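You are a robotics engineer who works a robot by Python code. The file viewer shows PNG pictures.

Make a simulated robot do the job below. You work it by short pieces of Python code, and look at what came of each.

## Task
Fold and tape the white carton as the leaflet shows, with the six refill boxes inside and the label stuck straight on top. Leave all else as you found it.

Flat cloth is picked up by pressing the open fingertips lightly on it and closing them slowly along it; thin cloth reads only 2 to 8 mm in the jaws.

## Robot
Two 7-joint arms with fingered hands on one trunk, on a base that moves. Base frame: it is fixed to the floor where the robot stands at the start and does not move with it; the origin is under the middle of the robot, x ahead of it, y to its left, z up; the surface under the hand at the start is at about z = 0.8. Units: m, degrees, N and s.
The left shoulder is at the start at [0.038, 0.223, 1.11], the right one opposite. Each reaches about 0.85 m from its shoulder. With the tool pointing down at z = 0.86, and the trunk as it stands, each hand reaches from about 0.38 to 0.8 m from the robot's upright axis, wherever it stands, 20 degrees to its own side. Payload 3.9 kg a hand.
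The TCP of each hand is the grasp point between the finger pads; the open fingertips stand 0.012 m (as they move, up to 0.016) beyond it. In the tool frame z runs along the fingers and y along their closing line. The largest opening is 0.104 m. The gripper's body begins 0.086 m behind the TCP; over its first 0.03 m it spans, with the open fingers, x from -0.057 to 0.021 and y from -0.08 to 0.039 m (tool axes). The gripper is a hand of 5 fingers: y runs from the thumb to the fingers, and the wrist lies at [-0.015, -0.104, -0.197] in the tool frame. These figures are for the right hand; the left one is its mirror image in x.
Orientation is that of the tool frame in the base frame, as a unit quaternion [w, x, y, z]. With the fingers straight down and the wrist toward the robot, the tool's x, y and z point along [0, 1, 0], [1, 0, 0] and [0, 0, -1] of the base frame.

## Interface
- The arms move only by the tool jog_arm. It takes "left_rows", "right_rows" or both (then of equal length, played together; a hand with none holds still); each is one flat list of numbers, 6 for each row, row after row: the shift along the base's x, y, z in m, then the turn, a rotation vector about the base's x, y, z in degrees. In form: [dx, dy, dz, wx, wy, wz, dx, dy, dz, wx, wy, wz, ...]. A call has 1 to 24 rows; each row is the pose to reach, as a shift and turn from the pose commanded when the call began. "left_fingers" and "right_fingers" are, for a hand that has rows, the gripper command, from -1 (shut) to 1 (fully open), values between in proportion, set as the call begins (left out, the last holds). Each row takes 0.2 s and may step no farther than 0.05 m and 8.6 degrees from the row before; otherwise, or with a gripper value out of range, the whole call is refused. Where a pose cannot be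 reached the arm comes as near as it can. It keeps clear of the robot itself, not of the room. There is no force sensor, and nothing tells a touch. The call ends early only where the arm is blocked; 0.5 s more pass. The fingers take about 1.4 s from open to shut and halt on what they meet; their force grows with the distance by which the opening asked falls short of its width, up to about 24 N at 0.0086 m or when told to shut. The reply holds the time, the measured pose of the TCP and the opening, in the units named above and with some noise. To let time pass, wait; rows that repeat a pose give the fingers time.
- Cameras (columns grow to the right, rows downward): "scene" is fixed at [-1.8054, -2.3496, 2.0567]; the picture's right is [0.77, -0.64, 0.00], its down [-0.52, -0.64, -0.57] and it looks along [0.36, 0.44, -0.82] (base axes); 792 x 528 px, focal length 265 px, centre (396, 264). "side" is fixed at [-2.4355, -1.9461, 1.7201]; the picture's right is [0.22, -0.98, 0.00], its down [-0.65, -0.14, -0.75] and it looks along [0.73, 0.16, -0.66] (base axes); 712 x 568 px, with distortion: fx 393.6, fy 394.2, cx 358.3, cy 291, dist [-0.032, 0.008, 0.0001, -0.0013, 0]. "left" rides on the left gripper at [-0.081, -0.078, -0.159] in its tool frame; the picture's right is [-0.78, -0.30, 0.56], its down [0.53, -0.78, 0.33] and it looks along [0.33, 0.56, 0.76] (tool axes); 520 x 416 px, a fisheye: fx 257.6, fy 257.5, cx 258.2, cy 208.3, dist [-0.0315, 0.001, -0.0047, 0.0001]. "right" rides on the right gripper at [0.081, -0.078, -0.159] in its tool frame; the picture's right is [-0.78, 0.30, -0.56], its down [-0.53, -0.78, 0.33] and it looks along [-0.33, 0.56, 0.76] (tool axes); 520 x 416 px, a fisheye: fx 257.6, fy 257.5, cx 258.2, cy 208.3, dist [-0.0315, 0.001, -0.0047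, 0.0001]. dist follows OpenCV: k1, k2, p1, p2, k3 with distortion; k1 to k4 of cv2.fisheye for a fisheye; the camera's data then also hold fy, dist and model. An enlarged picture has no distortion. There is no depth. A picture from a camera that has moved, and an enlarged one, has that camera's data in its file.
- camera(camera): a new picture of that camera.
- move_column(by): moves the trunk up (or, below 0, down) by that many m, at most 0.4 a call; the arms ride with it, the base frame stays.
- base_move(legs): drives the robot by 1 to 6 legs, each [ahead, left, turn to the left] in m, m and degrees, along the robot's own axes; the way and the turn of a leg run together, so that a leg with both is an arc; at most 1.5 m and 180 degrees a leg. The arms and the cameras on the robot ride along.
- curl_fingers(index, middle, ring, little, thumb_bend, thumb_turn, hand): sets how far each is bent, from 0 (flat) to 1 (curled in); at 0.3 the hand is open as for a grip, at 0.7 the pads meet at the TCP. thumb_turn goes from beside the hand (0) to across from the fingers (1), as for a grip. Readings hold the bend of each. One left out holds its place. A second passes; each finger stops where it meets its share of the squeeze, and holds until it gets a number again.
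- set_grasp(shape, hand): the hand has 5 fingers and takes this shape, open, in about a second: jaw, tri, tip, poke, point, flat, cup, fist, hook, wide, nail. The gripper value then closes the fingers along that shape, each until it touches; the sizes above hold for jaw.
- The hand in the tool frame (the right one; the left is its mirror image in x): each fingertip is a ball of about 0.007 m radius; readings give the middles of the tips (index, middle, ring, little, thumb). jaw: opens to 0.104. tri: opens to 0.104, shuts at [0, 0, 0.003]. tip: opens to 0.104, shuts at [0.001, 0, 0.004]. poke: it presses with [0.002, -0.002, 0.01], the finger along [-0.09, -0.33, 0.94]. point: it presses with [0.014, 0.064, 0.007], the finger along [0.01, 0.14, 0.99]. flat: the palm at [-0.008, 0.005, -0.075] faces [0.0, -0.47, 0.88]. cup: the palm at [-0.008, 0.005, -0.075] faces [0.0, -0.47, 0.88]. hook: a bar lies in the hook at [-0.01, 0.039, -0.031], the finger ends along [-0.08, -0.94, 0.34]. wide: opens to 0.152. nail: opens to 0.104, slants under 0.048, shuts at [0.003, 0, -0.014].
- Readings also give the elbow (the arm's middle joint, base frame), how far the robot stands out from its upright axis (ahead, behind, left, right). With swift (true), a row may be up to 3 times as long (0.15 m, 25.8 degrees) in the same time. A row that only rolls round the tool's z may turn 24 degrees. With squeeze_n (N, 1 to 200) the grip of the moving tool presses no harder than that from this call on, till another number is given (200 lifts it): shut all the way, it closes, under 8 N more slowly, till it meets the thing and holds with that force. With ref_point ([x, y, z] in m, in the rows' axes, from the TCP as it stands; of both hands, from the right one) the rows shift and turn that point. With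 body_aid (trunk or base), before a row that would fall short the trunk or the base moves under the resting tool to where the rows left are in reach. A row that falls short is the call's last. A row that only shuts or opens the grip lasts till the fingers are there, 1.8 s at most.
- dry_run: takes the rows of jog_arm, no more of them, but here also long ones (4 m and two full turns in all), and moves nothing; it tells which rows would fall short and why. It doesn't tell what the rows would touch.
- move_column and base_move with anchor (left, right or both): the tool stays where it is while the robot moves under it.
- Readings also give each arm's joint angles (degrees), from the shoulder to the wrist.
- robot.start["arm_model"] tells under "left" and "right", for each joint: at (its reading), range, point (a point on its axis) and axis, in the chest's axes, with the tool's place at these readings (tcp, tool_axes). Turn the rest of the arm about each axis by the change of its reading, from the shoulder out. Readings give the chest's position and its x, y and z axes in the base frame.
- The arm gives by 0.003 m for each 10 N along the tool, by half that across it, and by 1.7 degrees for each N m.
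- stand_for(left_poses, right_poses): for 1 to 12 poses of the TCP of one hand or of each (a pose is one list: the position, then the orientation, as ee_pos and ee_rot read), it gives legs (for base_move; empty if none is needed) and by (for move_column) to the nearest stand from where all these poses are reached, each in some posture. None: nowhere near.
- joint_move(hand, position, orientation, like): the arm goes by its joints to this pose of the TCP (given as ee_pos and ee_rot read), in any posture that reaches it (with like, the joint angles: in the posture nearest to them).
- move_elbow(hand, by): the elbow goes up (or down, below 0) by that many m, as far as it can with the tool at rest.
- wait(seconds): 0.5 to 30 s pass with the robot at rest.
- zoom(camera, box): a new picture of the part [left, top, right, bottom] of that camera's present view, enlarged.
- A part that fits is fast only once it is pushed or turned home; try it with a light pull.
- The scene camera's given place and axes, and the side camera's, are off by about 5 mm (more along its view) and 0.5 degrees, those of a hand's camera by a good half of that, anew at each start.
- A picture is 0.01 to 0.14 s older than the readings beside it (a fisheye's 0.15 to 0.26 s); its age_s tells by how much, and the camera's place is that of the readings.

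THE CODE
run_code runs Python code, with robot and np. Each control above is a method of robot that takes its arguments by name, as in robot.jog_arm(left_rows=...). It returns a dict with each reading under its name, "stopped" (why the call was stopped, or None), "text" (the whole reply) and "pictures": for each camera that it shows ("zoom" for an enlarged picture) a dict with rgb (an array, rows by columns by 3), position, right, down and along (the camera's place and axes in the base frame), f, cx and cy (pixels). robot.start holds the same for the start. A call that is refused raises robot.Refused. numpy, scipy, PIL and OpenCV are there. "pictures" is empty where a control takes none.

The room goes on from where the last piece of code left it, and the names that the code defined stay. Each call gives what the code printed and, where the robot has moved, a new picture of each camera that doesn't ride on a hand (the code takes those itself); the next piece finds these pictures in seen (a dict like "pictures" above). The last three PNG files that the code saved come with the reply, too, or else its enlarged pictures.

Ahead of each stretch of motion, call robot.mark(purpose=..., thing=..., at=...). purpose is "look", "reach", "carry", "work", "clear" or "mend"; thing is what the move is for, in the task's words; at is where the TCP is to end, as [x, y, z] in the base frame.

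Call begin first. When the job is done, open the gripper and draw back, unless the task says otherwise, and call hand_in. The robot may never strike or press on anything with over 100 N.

Request:
begin()

```text
The code runs in /workdir/runs/start0.
t: 0.0
left_ee_pos: [0.4808, 0.261, 0.8925]
left_ee_rot: [0.0, 0.707, 0.707, -0.001]
left_grip_width: 0.1039
left_shape: jaw
left_bend: [0.3, 0.3, 0.3, 0.3, 0.3, 0.97]
left_fingertips: [[-0.0059, 0.0575, 0.0027], [0.0111, 0.059, 0.0036], [0.0281, 0.0598, -0.0003], [0.0435, 0.0571, -0.0189], [-0.0002, -0.059, 0.0014]]
left_joint angles: [35.2, 31.1, -10.0, 121.8, 30.1, -105.4, 24.4]
left_elbow: [0.1959, 0.3864, 0.8744]
right_ee_pos: [0.5278, -0.1822, 1.0153]
right_ee_rot: [-0.001, 0.707, 0.707, -0.001]
right_grip_width: 0.1038
right_shape: jaw
right_bend: [0.3, 0.3, 0.3, 0.3, 0.3, 0.97]
right_fingertips: [[0.0048, 0.0585, 0.0032], [-0.0113, 0.0592, 0.0046], [-0.0283, 0.0599, 0.0006], [-0.0429, 0.0571, -0.0185], [0.0004, -0.0584, 0.0023]]
right_joint angles: [83.0, 41.4, -53.9, 109.0, -123.7, 99.4, -127.0]
right_elbow: [0.2904, -0.4264, 1.0659]
trunk travel left (down, up): [-0.229, 0.162]
robot x, y, heading: [0.0012, 0.0027, 0.1]
stands out: [0.604, 0.403, 0.463, 0.505]
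chest position: [-0.0004, -0.0006, 1.1131]
chest axes: [[0.9953, 0.0, -0.0971], [0.0, 1.0, -0.0001], [0.0971, 0.0001, 0.9953]]
at 0 s; pictures: scene, side
```

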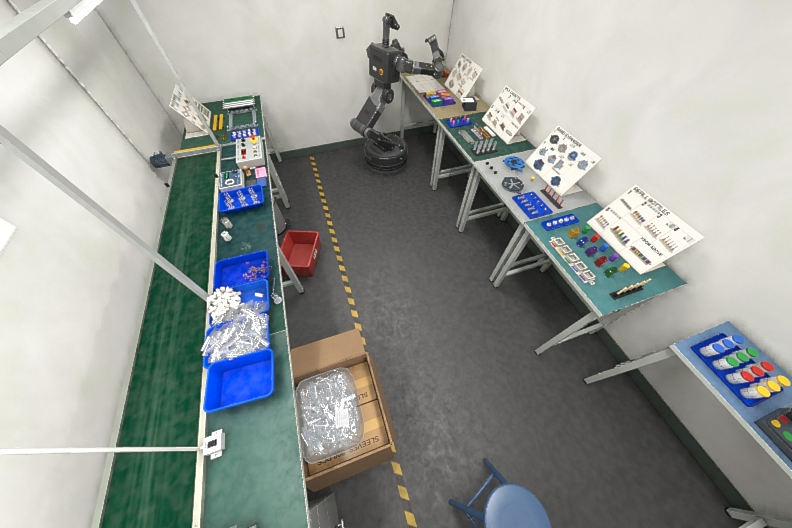

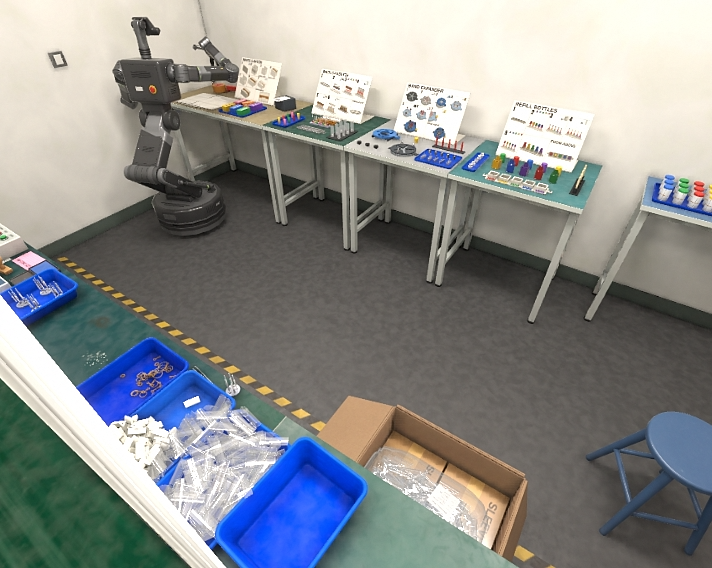

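```python
from PIL import Image
def save(p, name, scale=1):
    im = Image.fromarray(np.asarray(p['rgb']).astype(np.uint8))
    if scale!=1: im = im.resize((int(im.width*scale), int(im.height*scale)), Image.LANCZOS)
    im.save(name)
r = robot.zoom(camera='side', box=[170,40,310,140]); save(r['pictures']['zoom'],'a.png')
print(r['text']); print({k:v for k,v in r['pictures']['zoom'].items() if k!='rgb'}, r['pictures']['zoom']['rgb'].shape)
r = robot.camera(camera='left'); save(r['pictures']['left'],'b.png',2)
print({k:v for k,v in r['pictures']['left'].items() if k!='rgb'})
r = robot.camera(camera='right'); save(r['pictures']['right'],'c.png',2)
print({k:v for k,v in r['pictures']['right'].items() if k!='rgb'})
print(robot.start.keys()); print(robot.start['arm_model'])
```

```text
4.99 times; it has an f, cx and cy of its own
{'position': array([-2.4355, -1.9461,  1.7201]), 'right': array([ 0.2184, -0.9759,  0.    ]), 'down': array([-0.648 , -0.145 , -0.7477]), 'along': array([ 0.7297,  0.1633, -0.664 ]), 'f': 1964.3, 'cx': 953.7, 'cy': 1299.4, 'age_s': 0.07} (571, 712, 3)
{'position': array([0.4033, 0.1799, 1.0509]), 'right': array([-0.2967, -0.7764, -0.556 ]), 'down': array([-0.7774,  0.5345, -0.3315]), 'along': array([ 0.5546,  0.3339, -0.7622]), 'f': 257.6, 'cx': 258.2, 'cy': 208.3, 'fy': 257.5, 'dist': array([-0.0315,  0.001 , -0.0047,  0.0001]), 'model': 'fisheye', 'age_s': 0.225}
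{'position': array([ 0.4519, -0.1019,  1.173 ]), 'right': array([ 0.2966, -0.7758,  0.557 ]), 'down': array([-0.7774, -0.5349, -0.3311]), 'along': array([ 0.5547, -0.3348, -0.7616]), 'f': 257.6, 'cx': 258.2, 'cy': 208.3, 'fy': 257.5, 'dist': array([-0.0315,  0.001 , -0.0047,  0.0001]), 'model': 'fisheye', 'age_s': 0.208}
dict_keys(['stopped', 'text', 't', 'left_ee_pos', 'left_ee_rot', 'left_grip_width', 'left_shape', 'left_bend', 'left_fingertips', 'left_joint angles', 'left_elbow', 'right_ee_pos', 'right_ee_rot', 'right_grip_width', 'right_shape', 'right_bend', 'right_fingertips', 'right_joint angles', 'right_elbow', 'trunk travel left (down, up)', 'robot x, y, heading', 'stands out', 'chest position', 'chest axes', 'pictures', 'arm_model'])
{'left': {'at': [35.17, 31.14, -9.99, 121.82, 30.07, -105.38, 24.44], 'range': [[-66.0, 170.0], [-23.0, 147.0], [-147.0, 147.0], [2.0, 144.0], [-164.0, 164.0], [-115.0, 115.0], [-172.0, 172.0]], 'point': [[0.0383, 0.1535, 0.0005], [0.0383, 0.223, 0.0005], [0.0869, 0.2738, -0.0682], [0.2173, 0.3894, -0.2185], [0.2799, 0.358, -0.1488], [0.3759, 0.276, 0.0135], [0.4131, 0.276, -0.027]], 'axis': [[0.0, -1.0, -0.0001], [0.8165, 0.0, 0.5773], [-0.4941, -0.5172, 0.6989], [0.1523, -0.8429, -0.5161], [-0.4667, 0.3989, -0.7893], [-0.3046, -0.9104, -0.28], [-0.6768, 0.0001, 0.7362]], 'slides': [False, False, False, False, False, False, False], 'tcp': [0.499, 0.261, -0.1726], 'tool_axes': [[0.0001, 1.0, 0.0], [0.9952, -0.0001, 0.0975], [0.0975, 0.0, -0.9952]]}, 'right': {'at': [82.99, 41.37, -53.86, 109.01, -123.69, 99.45, -126.95], 'range': [[-66.0, 170.0], [-23.0, 147.0], [-147.0, 147.0], [2.0, 144.0], [-164.0, 164.0], [-115.0, 115.0], [-172.0, 172.0]], 'point': [[0.0383, -0.1536, 0.0005], [0.0383, -0.2231, 0.0005], [0.1115, -0.2881, -0.0084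], [0.2944, -0.4275, -0.0187], [0.3439, -0.3598, 0.0335], [0.4108, -0.1977, 0.1409], [0.448, -0.1977, 0.1004]], 'axis': [[0.0, -1.0, -0.0001], [-0.1205, 0.0001, -0.9927], [0.745, -0.6609, -0.0905], [-0.2896, -0.4427, 0.8486], [0.3255, 0.7882, 0.5222], [-0.5883, 0.6012, -0.5408], [0.6768, 0.0001, -0.7362]], 'slides': [False, False, False, False, False, False, False], 'tcp': [0.534, -0.1827, -0.0452], 'tool_axes': [[0.0, 1.0, 0.0001], [0.9952, 0.0, 0.0975], [0.0975, 0.0001, -0.9952]]}}
at 0 s; pictures: a.png, b.png, c.png
```

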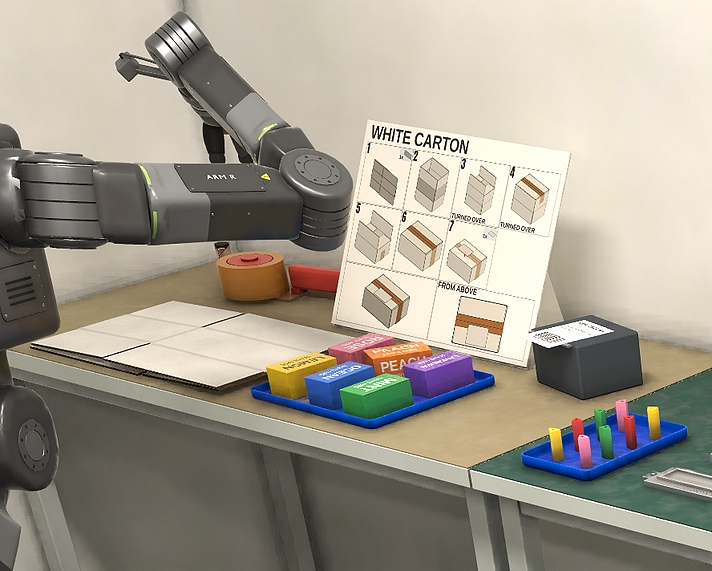

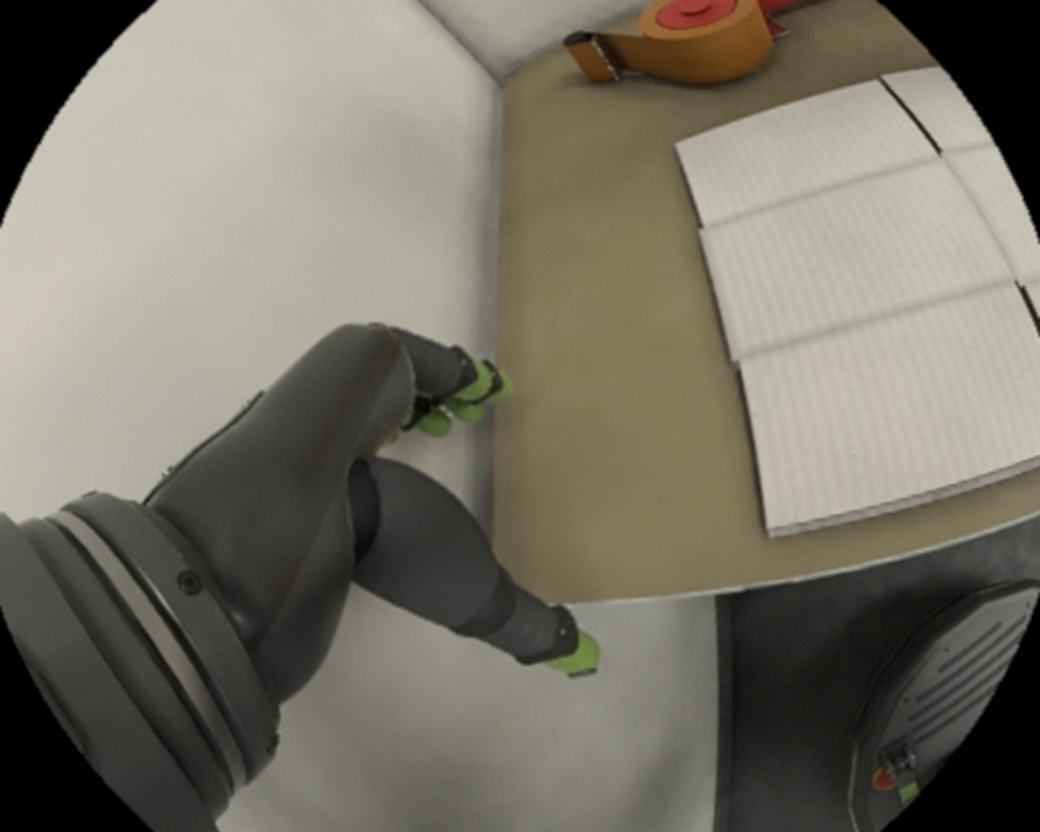

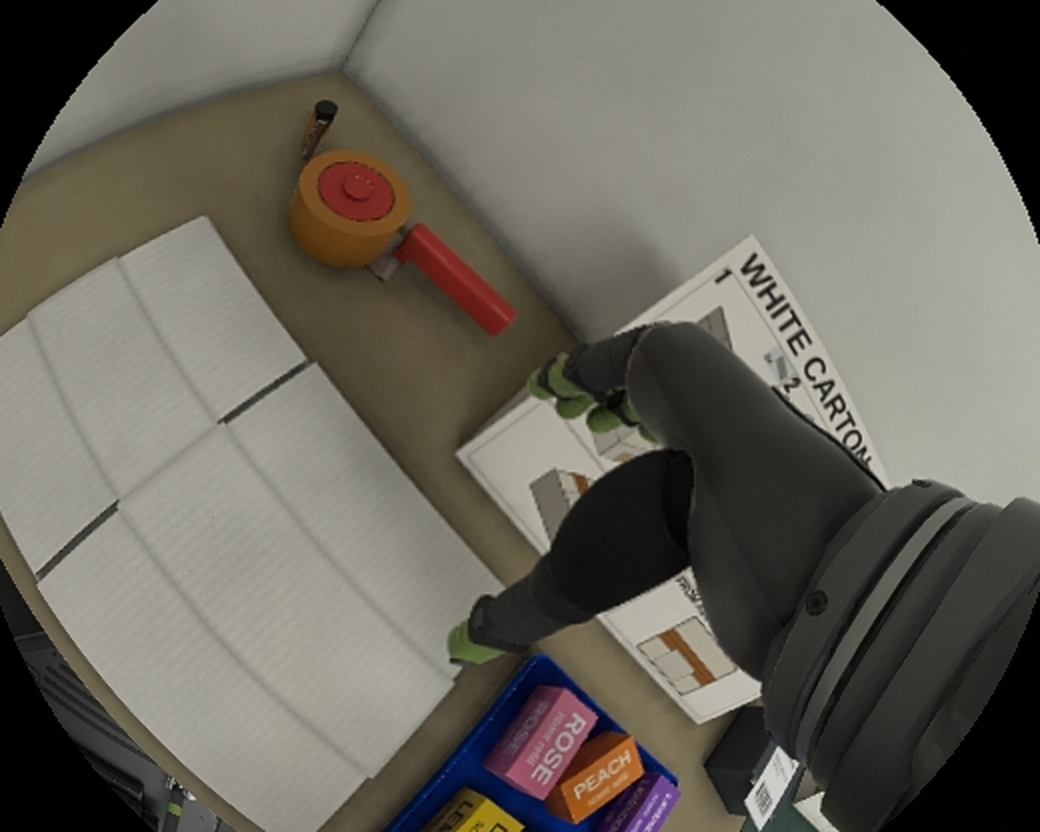

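```python
r = robot.zoom(camera='side', box=[228,52,290,104]); save(r['pictures']['zoom'],'a.png',1.6); print(r['text'])
r = robot.zoom(camera='scene', box=[395,45,500,120]); save(r['pictures']['zoom'],'b.png',1.5); print(r['text'])
r = robot.zoom(camera='scene', box=[440,50,486,100]); save(r['pictures']['zoom'],'c.png',1.5); print(r['text'])
```

```text
10.63 times; it has an f, cx and cy of its own
7.04 times; it has an f, cx and cy of its own
10.56 times; it has an f, cx and cy of its own
at 0 s; pictures: a.png, b.png, c.png
```

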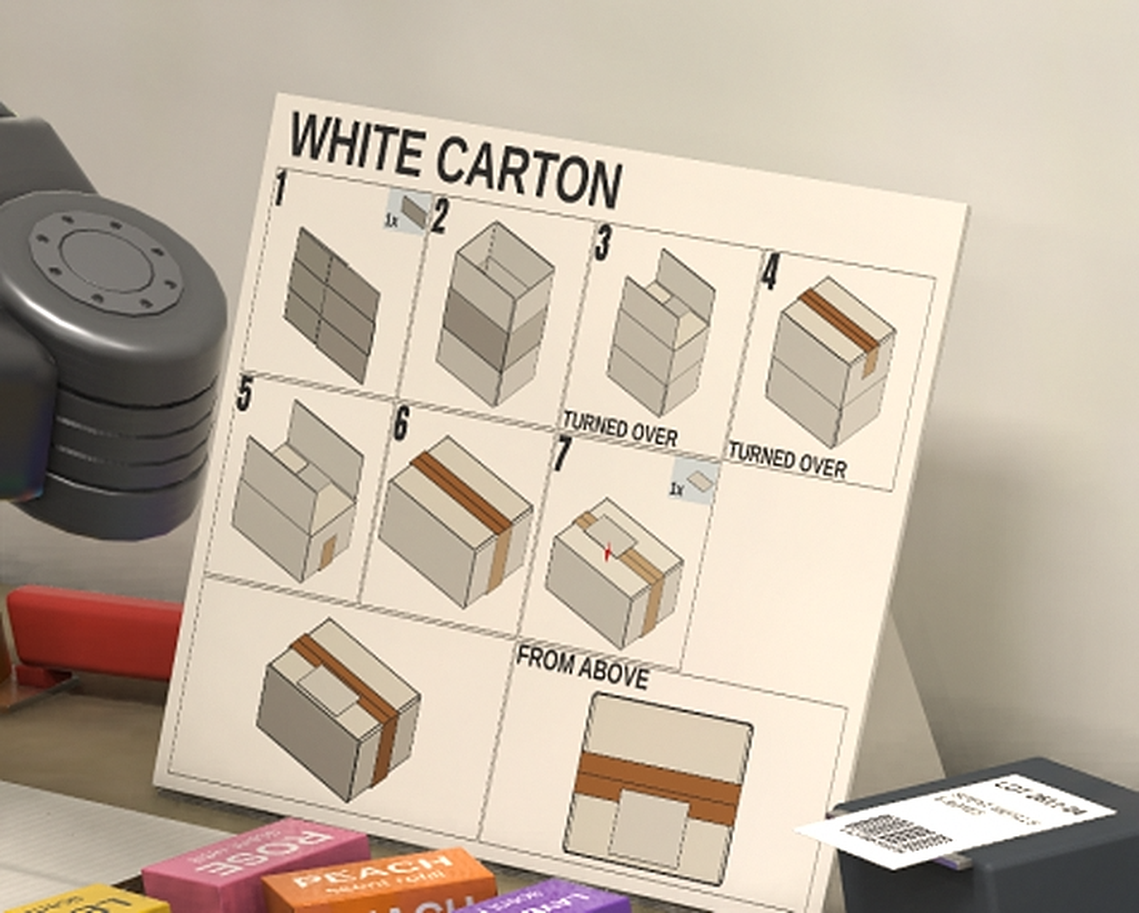

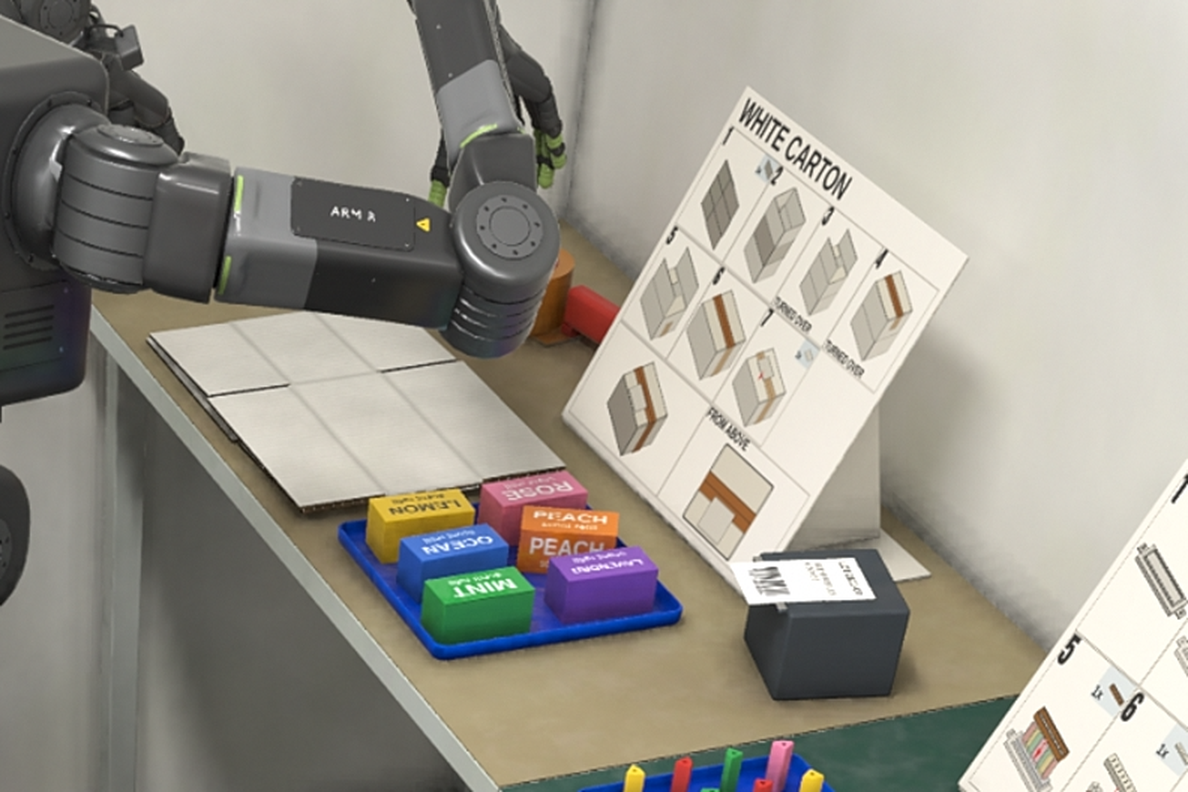

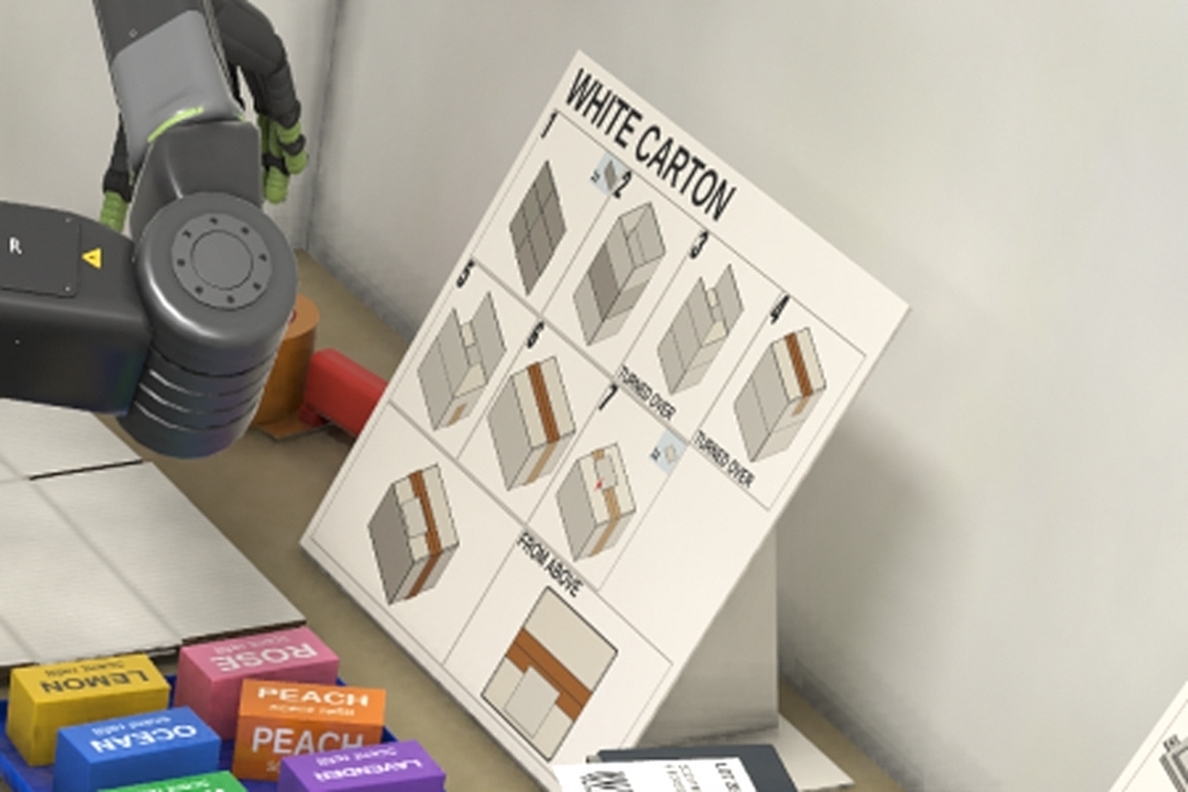

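```python
import cv2
from scipy.spatial.transform import Rotation as Rot
np.set_printoptions(precision=4, suppress=True, linewidth=160)
def ray(p,u,v):
    fx=p['f']; fy=p.get('fy',fx)
    x=(u-p['cx'])/fx; y=(v-p['cy'])/fy
    if 'dist' in p and p['dist'] is not None:
        K=np.array([[fx,0,p['cx']],[0,fy,p['cy']],[0,0,1.]])
        if p.get('model')=='fisheye':
            td=np.hypot(x,y); k=np.array(p['dist']); th=td
            for _ in range(20):
                f=th*(1+k[0]*th**2+k[1]*th**4+k[2]*th**6+k[3]*th**8)-td
                df=1+3*k[0]*th**2+5*k[1]*th**4+7*k[2]*th**6+9*k[3]*th**8
                th-=f/df
            s=np.sin(th)/td if td>1e-9 else 1
            d=np.array([x*s,y*s,np.cos(th)])
        else:
            q=cv2.undistortPoints(np.array([[[u,v]]],float),K,np.array(p['dist'],float))[0,0]; d=np.array([q[0],q[1],1])
    else: d=np.array([x,y,1])
    w=d[0]*np.array(p['right'])+d[1]*np.array(p['down'])+d[2]*np.array(p['along'])
    return np.array(p['position']), w/np.linalg.norm(w)
def proj(p,P):
    P=np.asarray(P,float); D=P-np.array(p['position'])
    X=D@np.array(p['right']); Y=D@np.array(p['down']); Z=D@np.array(p['along'])
    fx=p['f']; fy=p.get('fy',fx)
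    if p.get('model')=='fisheye':
        r=np.hypot(X,Y); th=np.arctan2(r,Z); k=p['dist']
        td=th*(1+k[0]*th**2+k[1]*th**4+k[2]*th**6+k[3]*th**8)
        td=np.where(th>1.35,10,td)
        x=X/np.maximum(r,1e-9)*td; y=Y/np.maximum(r,1e-9)*td
    else:
        x=X/Z; y=Y/Z
        if 'dist' in p and p['dist'] is not None:
            k1,k2,p1,p2,k3=p['dist']; r2=x*x+y*y; c=1+k1*r2+k2*r2**2+k3*r2**3
            x,y=x*c+2*p1*x*y+p2*(r2+2*x*x), y*c+p1*(r2+2*y*y)+2*p2*x*y
    return np.stack([x*fx+p['cx'],y*fy+p['cy']],-1)
def onz(p,u,v,z,s=1):
    o,d=ray(p,(u+0.5)/s-0.5,(v+0.5)/s-0.5); return o+d*(z-o[2])/d[2]
def tri(*obs):
    A=np.zeros((3,3)); b=np.zeros(3); rs=[]
    for ob in obs:
        p,u,v=ob[:3]; s=ob[3] if len(ob)>3 else 1
        o,d=ray(p,(u+0.5)/s-0.5,(v+0.5)/s-0.5); M=np.eye(3)-np.outer(d,d); A+=M; b+=M@o; rs.append((o,M))
    X=np.linalg.solve(A,b); return X,[round(float(np.linalg.norm(M@(X-o))),4) for o,M in rs]
def topview(p,z,x0,x1,y0,y1,name=None,res=0.001,grid=0.05):
    xs=np.arange(x1,x0,-res); ys=np.arange(y1,y0,-res)
    Y,X=np.meshgrid(ys,xs); P=np.stack([X,Y,np.full_like(X,z)],-1)
    uv=proj(p,P).astype(np.float32)
    im=cv2.remap(np.ascontiguousarray(p['rgb']).astype(np.uint8),uv[...,0],uv[...,1],cv2.INTER_CUBIC)
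    if grid:
        ov=im.copy()
        for x in np.arange(np.ceil(x0/grid)*grid,x1,grid):
            r=int(round((x1-x)/res)); cv2.line(ov,(0,r),(im.shape[1],r),(0,255,255),1); cv2.putText(im,'%.2f'%x,(2,r-2),0,0.4,(255,255,0),1)
        for y in np.arange(np.ceil(y0/grid)*grid,y1,grid):
            c=int(round((y1-y)/res)); cv2.line(ov,(c,0),(c,im.shape[0]),(0,255,255),1); cv2.putText(im,'%.2f'%y,(c+2,12),0,0.4,(255,255,0),1)
        im=cv2.addWeighted(im,0.75,ov,0.25,0)
    if name: Image.fromarray(im).save(name)
    return im
def cam(c): return robot.camera(camera=c)['pictures'][c]
def zoom(c,box): return robot.zoom(camera=c,box=[int(b) for b in box])['pictures']['zoom']
L0=cam('left'); R0=cam('right')
zr=zoom('right',[125,35,275,175]); save(zr,'a.png',2.2)
zl=zoom('left',[265,0,425,70]); save(zl,'b.png',2.2)
zs=zoom('side',[200,75,250,105]); save(zs,'c.png',1.6)
```

```text
at 0 s; pictures: a.png, b.png, c.png
```

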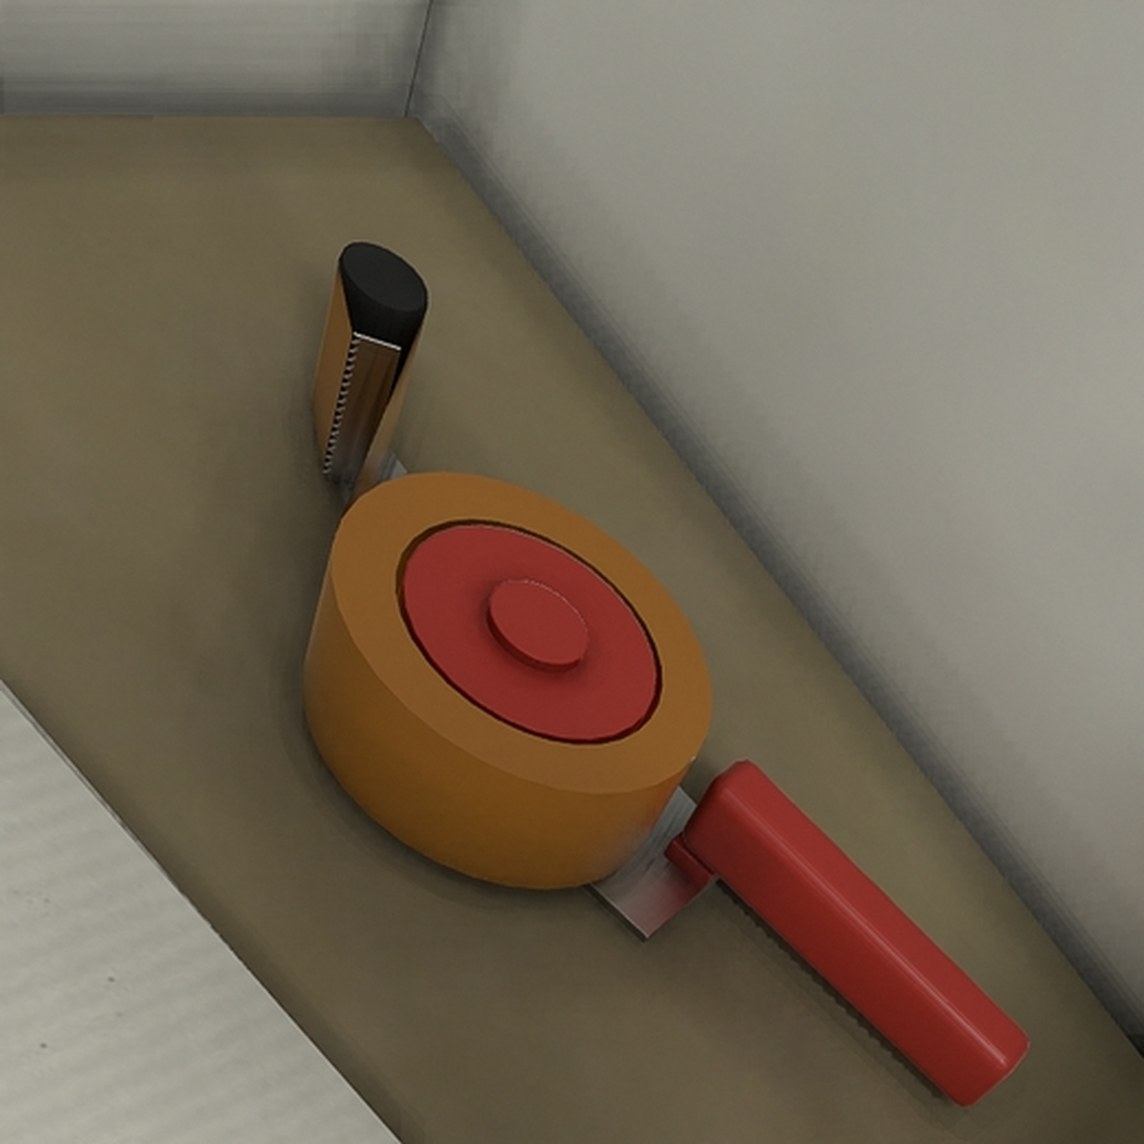

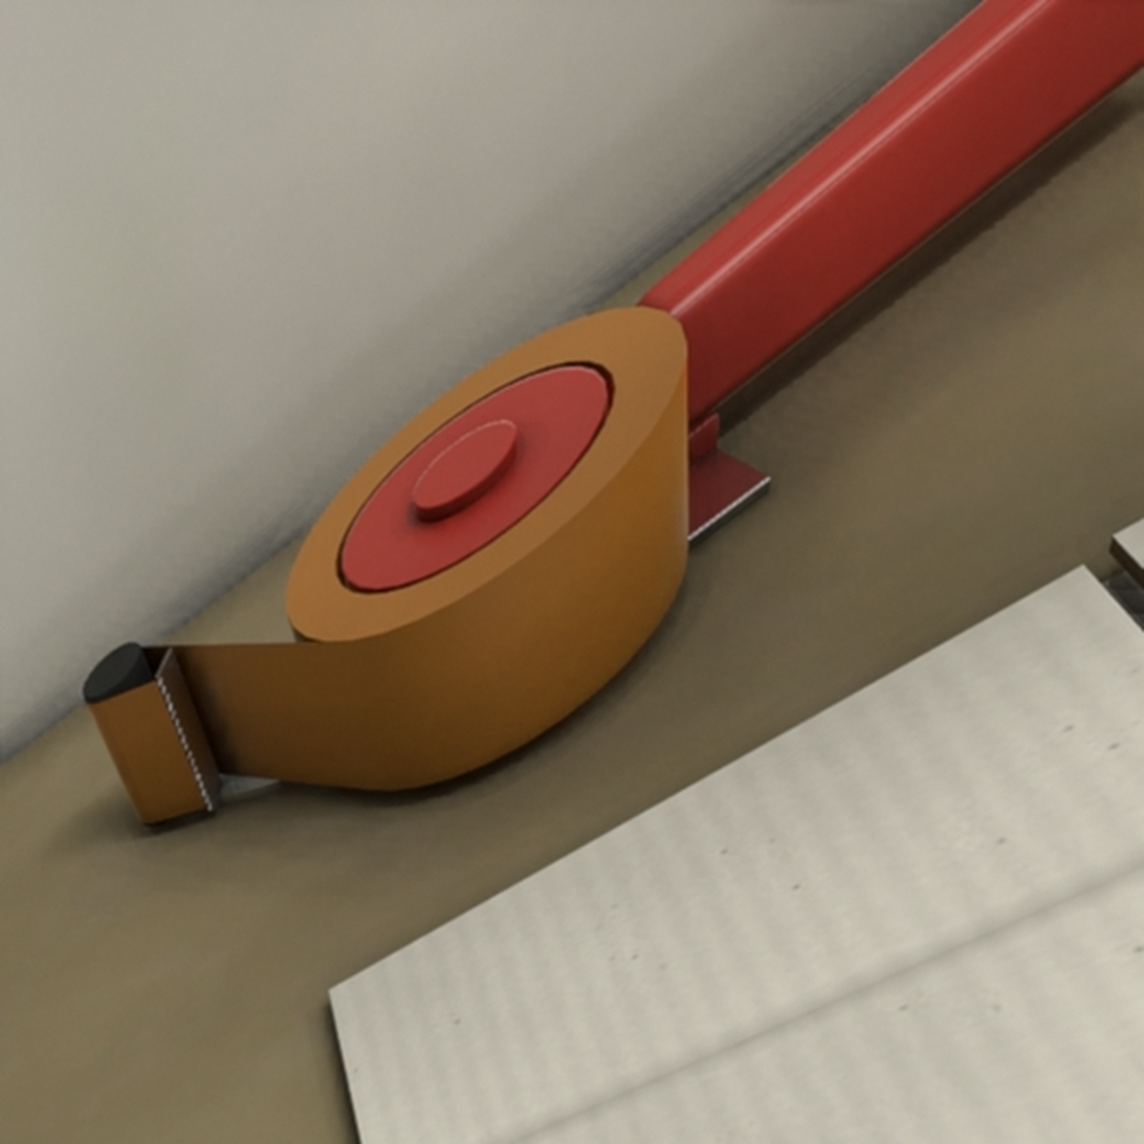

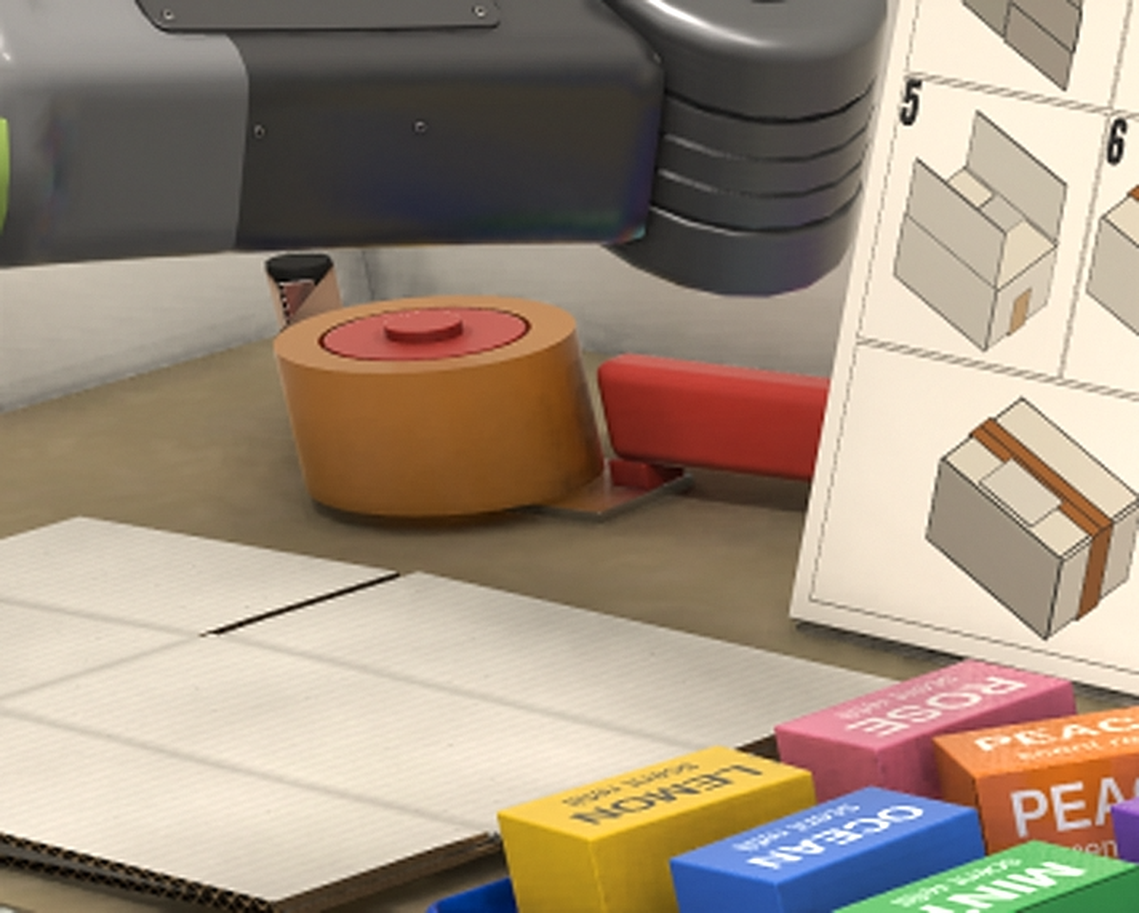

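```python
ZS=zoom('side',[170,40,310,140]); ZC=zoom('scene',[395,45,500,120])
a=topview(R0,0.805,0.2,0.95,-0.7,0.45,'a.png',res=0.001)
b=topview(L0,0.805,0.2,0.95,-0.7,0.45,'b.png',res=0.001)
c=topview(ZC,0.80,0.2,0.95,-0.8,0.45,'c.png',res=0.001)
```

```text
at 0 s; pictures: a.png, b.png, c.png
```

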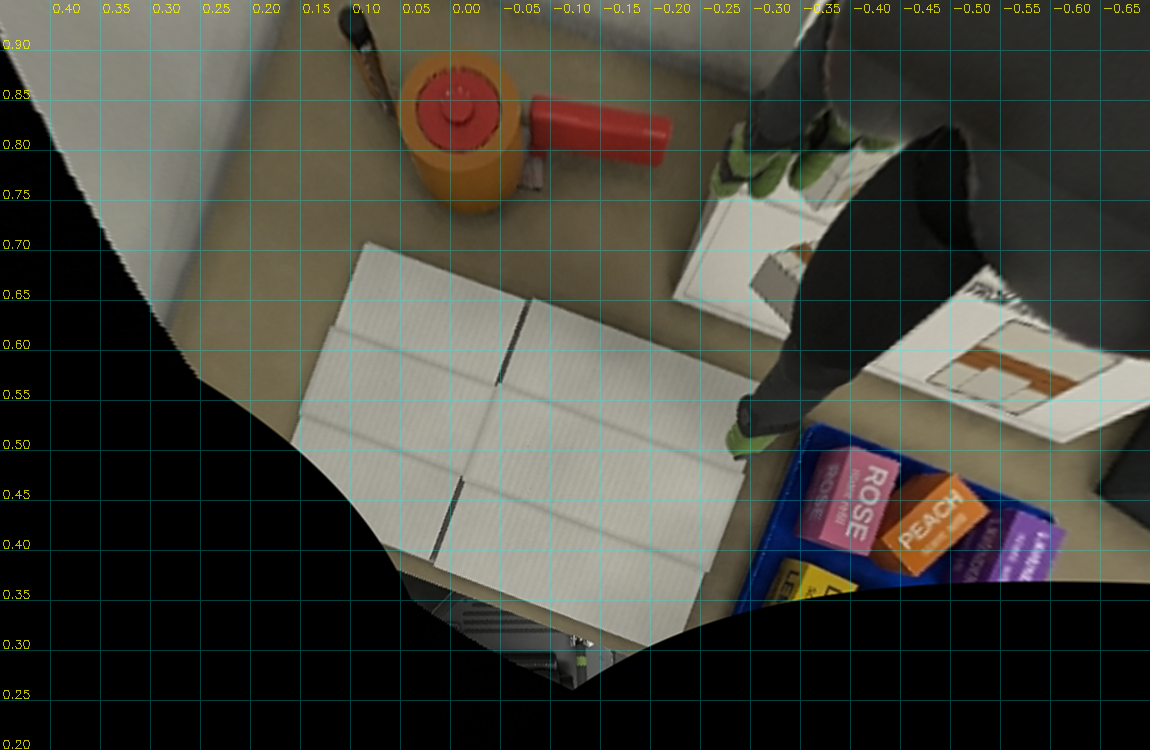

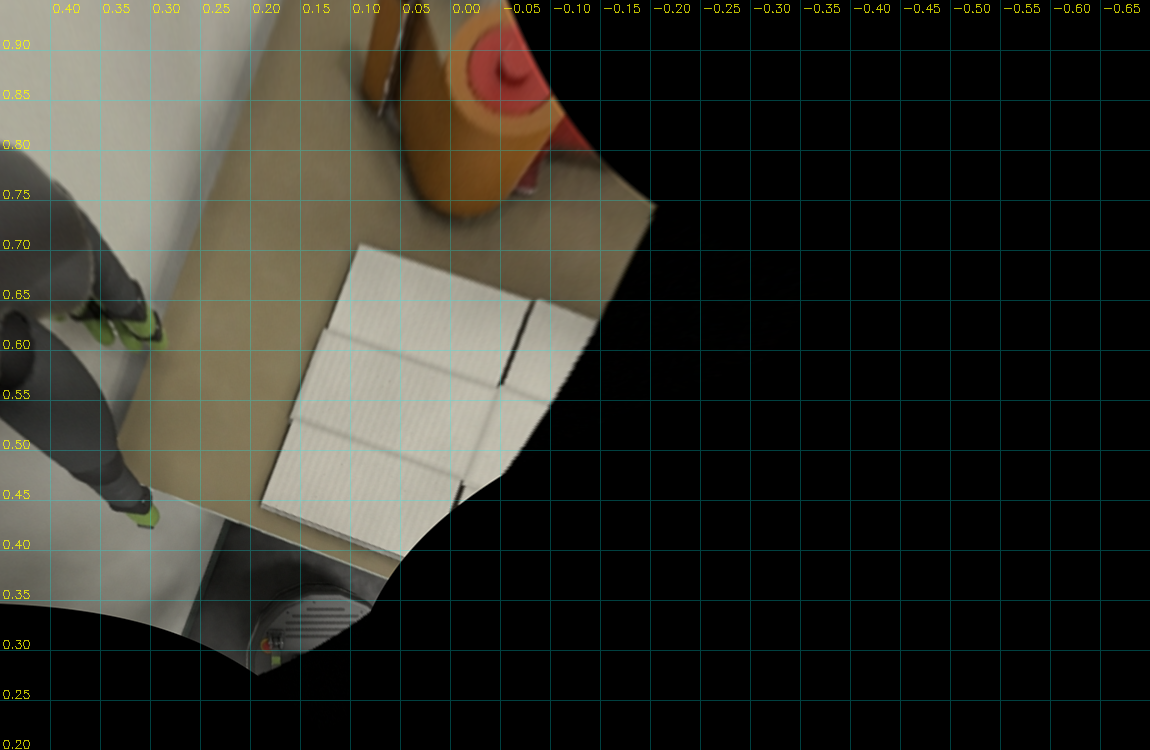

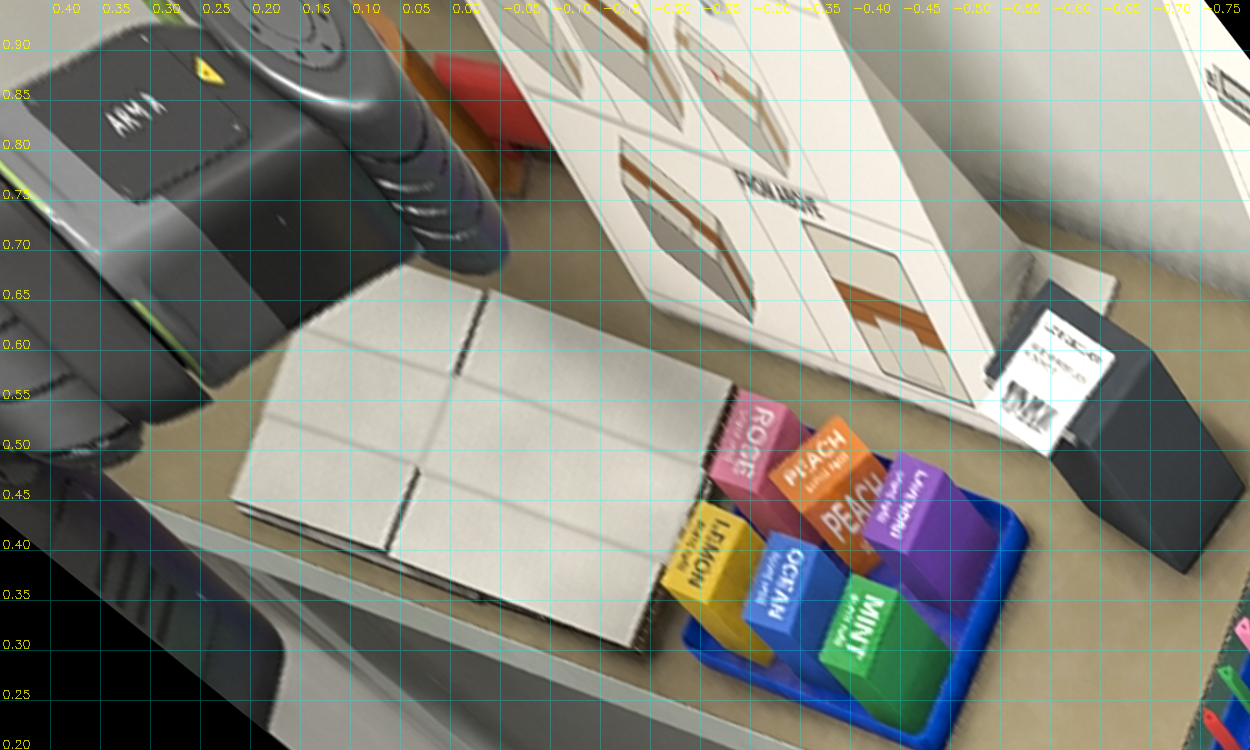

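```python
zl1=zoom('left',[330,20,520,280]); save(zl1,'a.png',2)
zr1=zoom('right',[0,95,260,416]); save(zr1,'b.png',2)
zs1=zoom('side',[172,90,232,122]); save(zs1,'c.png',2)
```

```text
at 0 s; pictures: a.png, b.png, c.png
```

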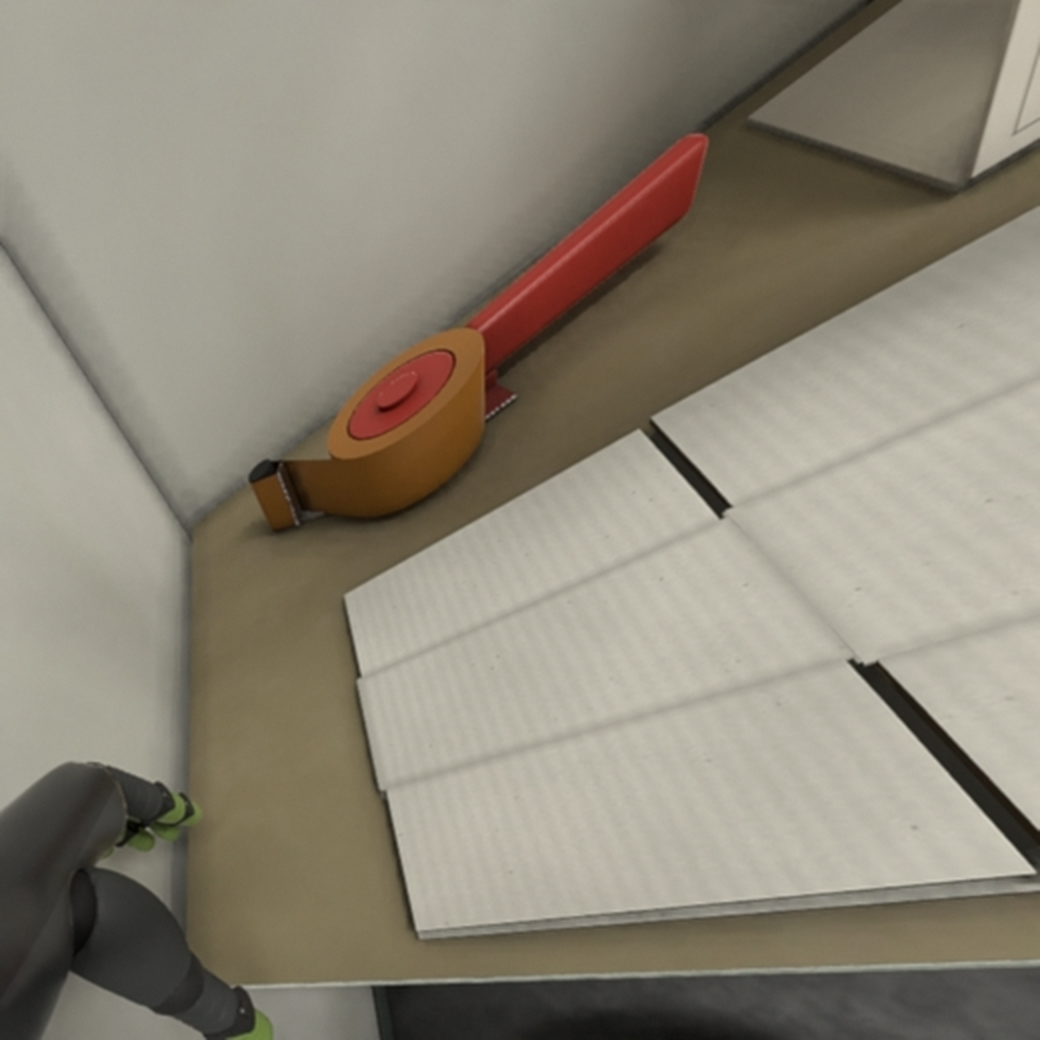

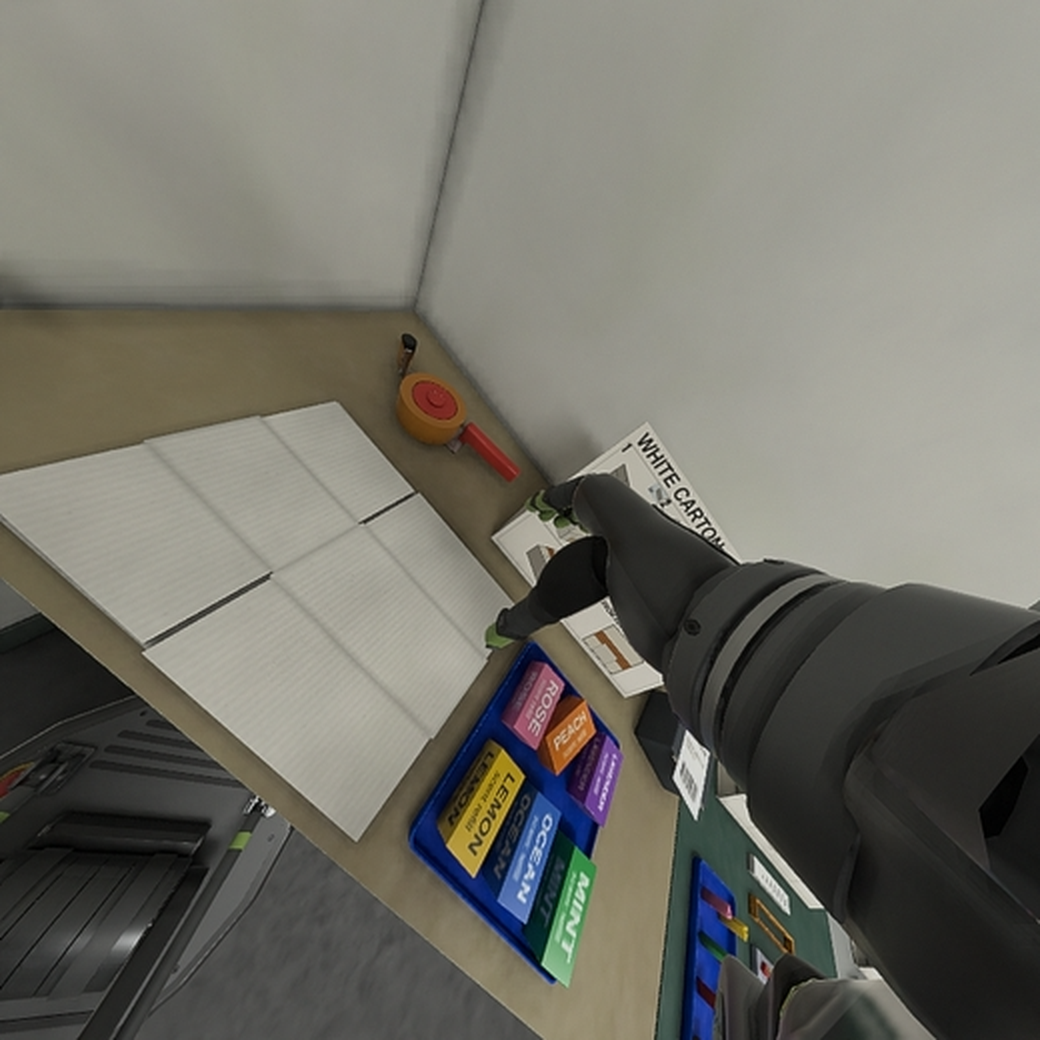

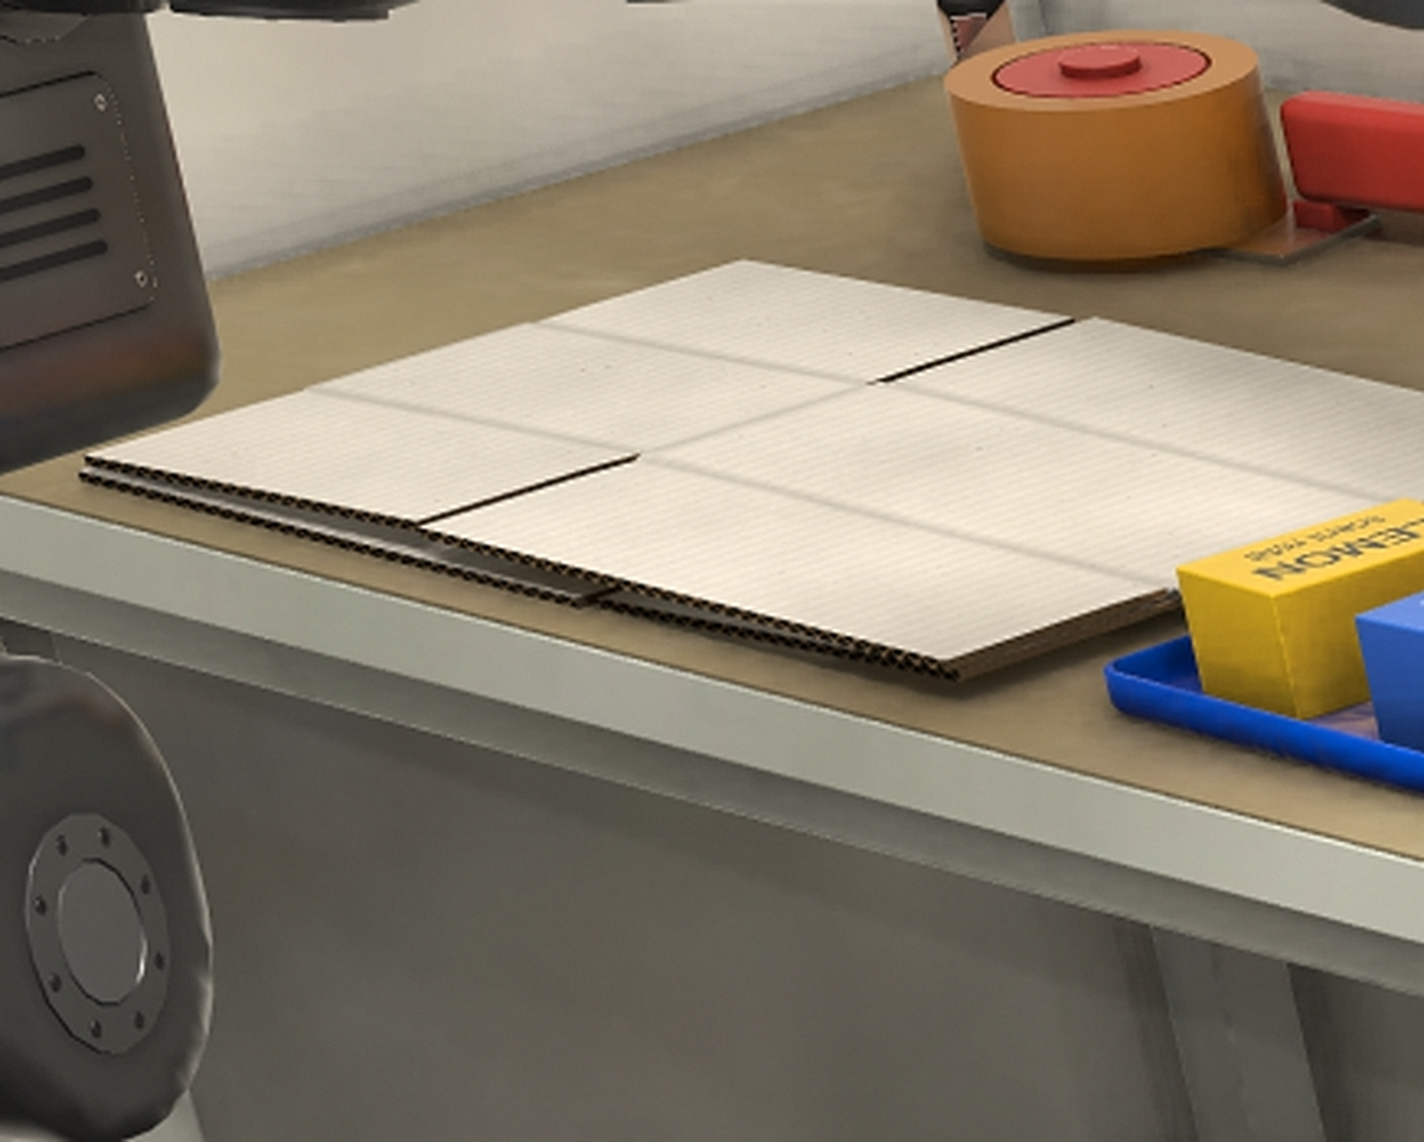

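```python
pts={
'farleft':((zl1,345,596,2),(zr1,335,402,2),(zs1,742,260,2)),
'left_crease_far':((zl1,357,680,2),(zr1,262,416,2),(zs1,530,322,2)),
'left_crease_near':((zl1,381,791,2),(zr1,145,441,2),(zs1,305,390,2)),
'slot_far_end_L':((zl1,639,430,2),(zr1,412,490,2),(zs1,1075,318,2)),
'slot_far_end_R':((zl1,651,418,2),(zr1,417,493,2),(zs1,1095,317,2)),
'slot_far_in':((zl1,727,514,2),(zr1,361,523,2),(zs1,876,382,2)),
'slot_near_in':((zl1,862,661,2),(zr1,270,574,2),(zs1,638,456,2)),
'slot_near_endL':((zl1,1036,873,2),(zr1,143,645,2),(zs1,412,521,2)),
'tablecorner':((zl1,192,527,2),(zr1,416,309,2)),
'leaflet_corner':((zl1,962,185,2),(zr1,492,537,2)),
'hub':((zl,466,468,2.2),(zr,538,622,2.2),(zs1,1100,60,2)),
'roller':((zl,117,671,2.2),(zr,384,277,2.2),),
'platecorner':((zl,768,480,2.2),(zr,647,938,2.2),(zs1,1285,258,2)),
'bladetip_top':((zl,158,679,2.2),(zr,355,334,2.2),),
'bladebase_top':((zl,172,650,2.2),(zr,400,348,2.2),),
'bladetip_bot':((zl,211,810,2.2),(zr,324,474,2.2),),
}
for k,v in pts.items():
    X,e=tri(*v[:2]); s=''
    if len(v)>2: s=str(proj(v[2][0],X)*2-np.array(v[2][1:3]))
    print(k,X,e,s)
```

```text
farleft [0.7113 0.088  0.7977] [0.0006, 0.0006] [-25.5333   9.4819]
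left_crease_far [0.6315 0.1239 0.7929] [0.0, 0.0] [-20.0732  19.538 ]
left_crease_near [0.5392 0.159  0.7921] [0.0007, 0.0007] [-29.1752  23.9729]
slot_far_end_L [ 0.6452 -0.0734  0.8098] [0.0013, 0.0013] [-40.5701  -4.1268]
slot_far_end_R [ 0.6464 -0.0814  0.8093] [0.0005, 0.0005] [-37.3231  -1.3279]
slot_far_in [ 0.5639 -0.0481  0.806 ] [0.0019, 0.0019] [-22.8794   6.4946]
slot_near_in [ 0.4694 -0.0122  0.8055] [0.0024, 0.0024] [-24.758    8.6205]
slot_near_endL [0.3864 0.0208 0.8025] [0.0023, 0.0023] [-19.175   21.1221]
tablecorner [1.041  0.1452 0.7916] [0.0011, 0.0011] 
leaflet_corner [ 0.6562 -0.227   0.7975] [0.0017, 0.0017] 
hub [ 0.7942 -0.0198  0.8518] [0.0002, 0.0002] [-28.8897  -1.2036]
roller [0.8722 0.0737 0.8495] [0.0001, 0.0001] 
platecorner [ 0.7682 -0.0919  0.7969] [0.0001, 0.0001] [-26.7375   1.0429]
bladetip_top [0.8471 0.0674 0.8475] [0.0006, 0.0006] 
bladebase_top [0.8544 0.0577 0.848 ] [0.0005, 0.0005] 
bladetip_bot [0.8467 0.0672 0.7966] [0.0006, 0.0006]
at 0 s; pictures: none, as the robot has not moved
```

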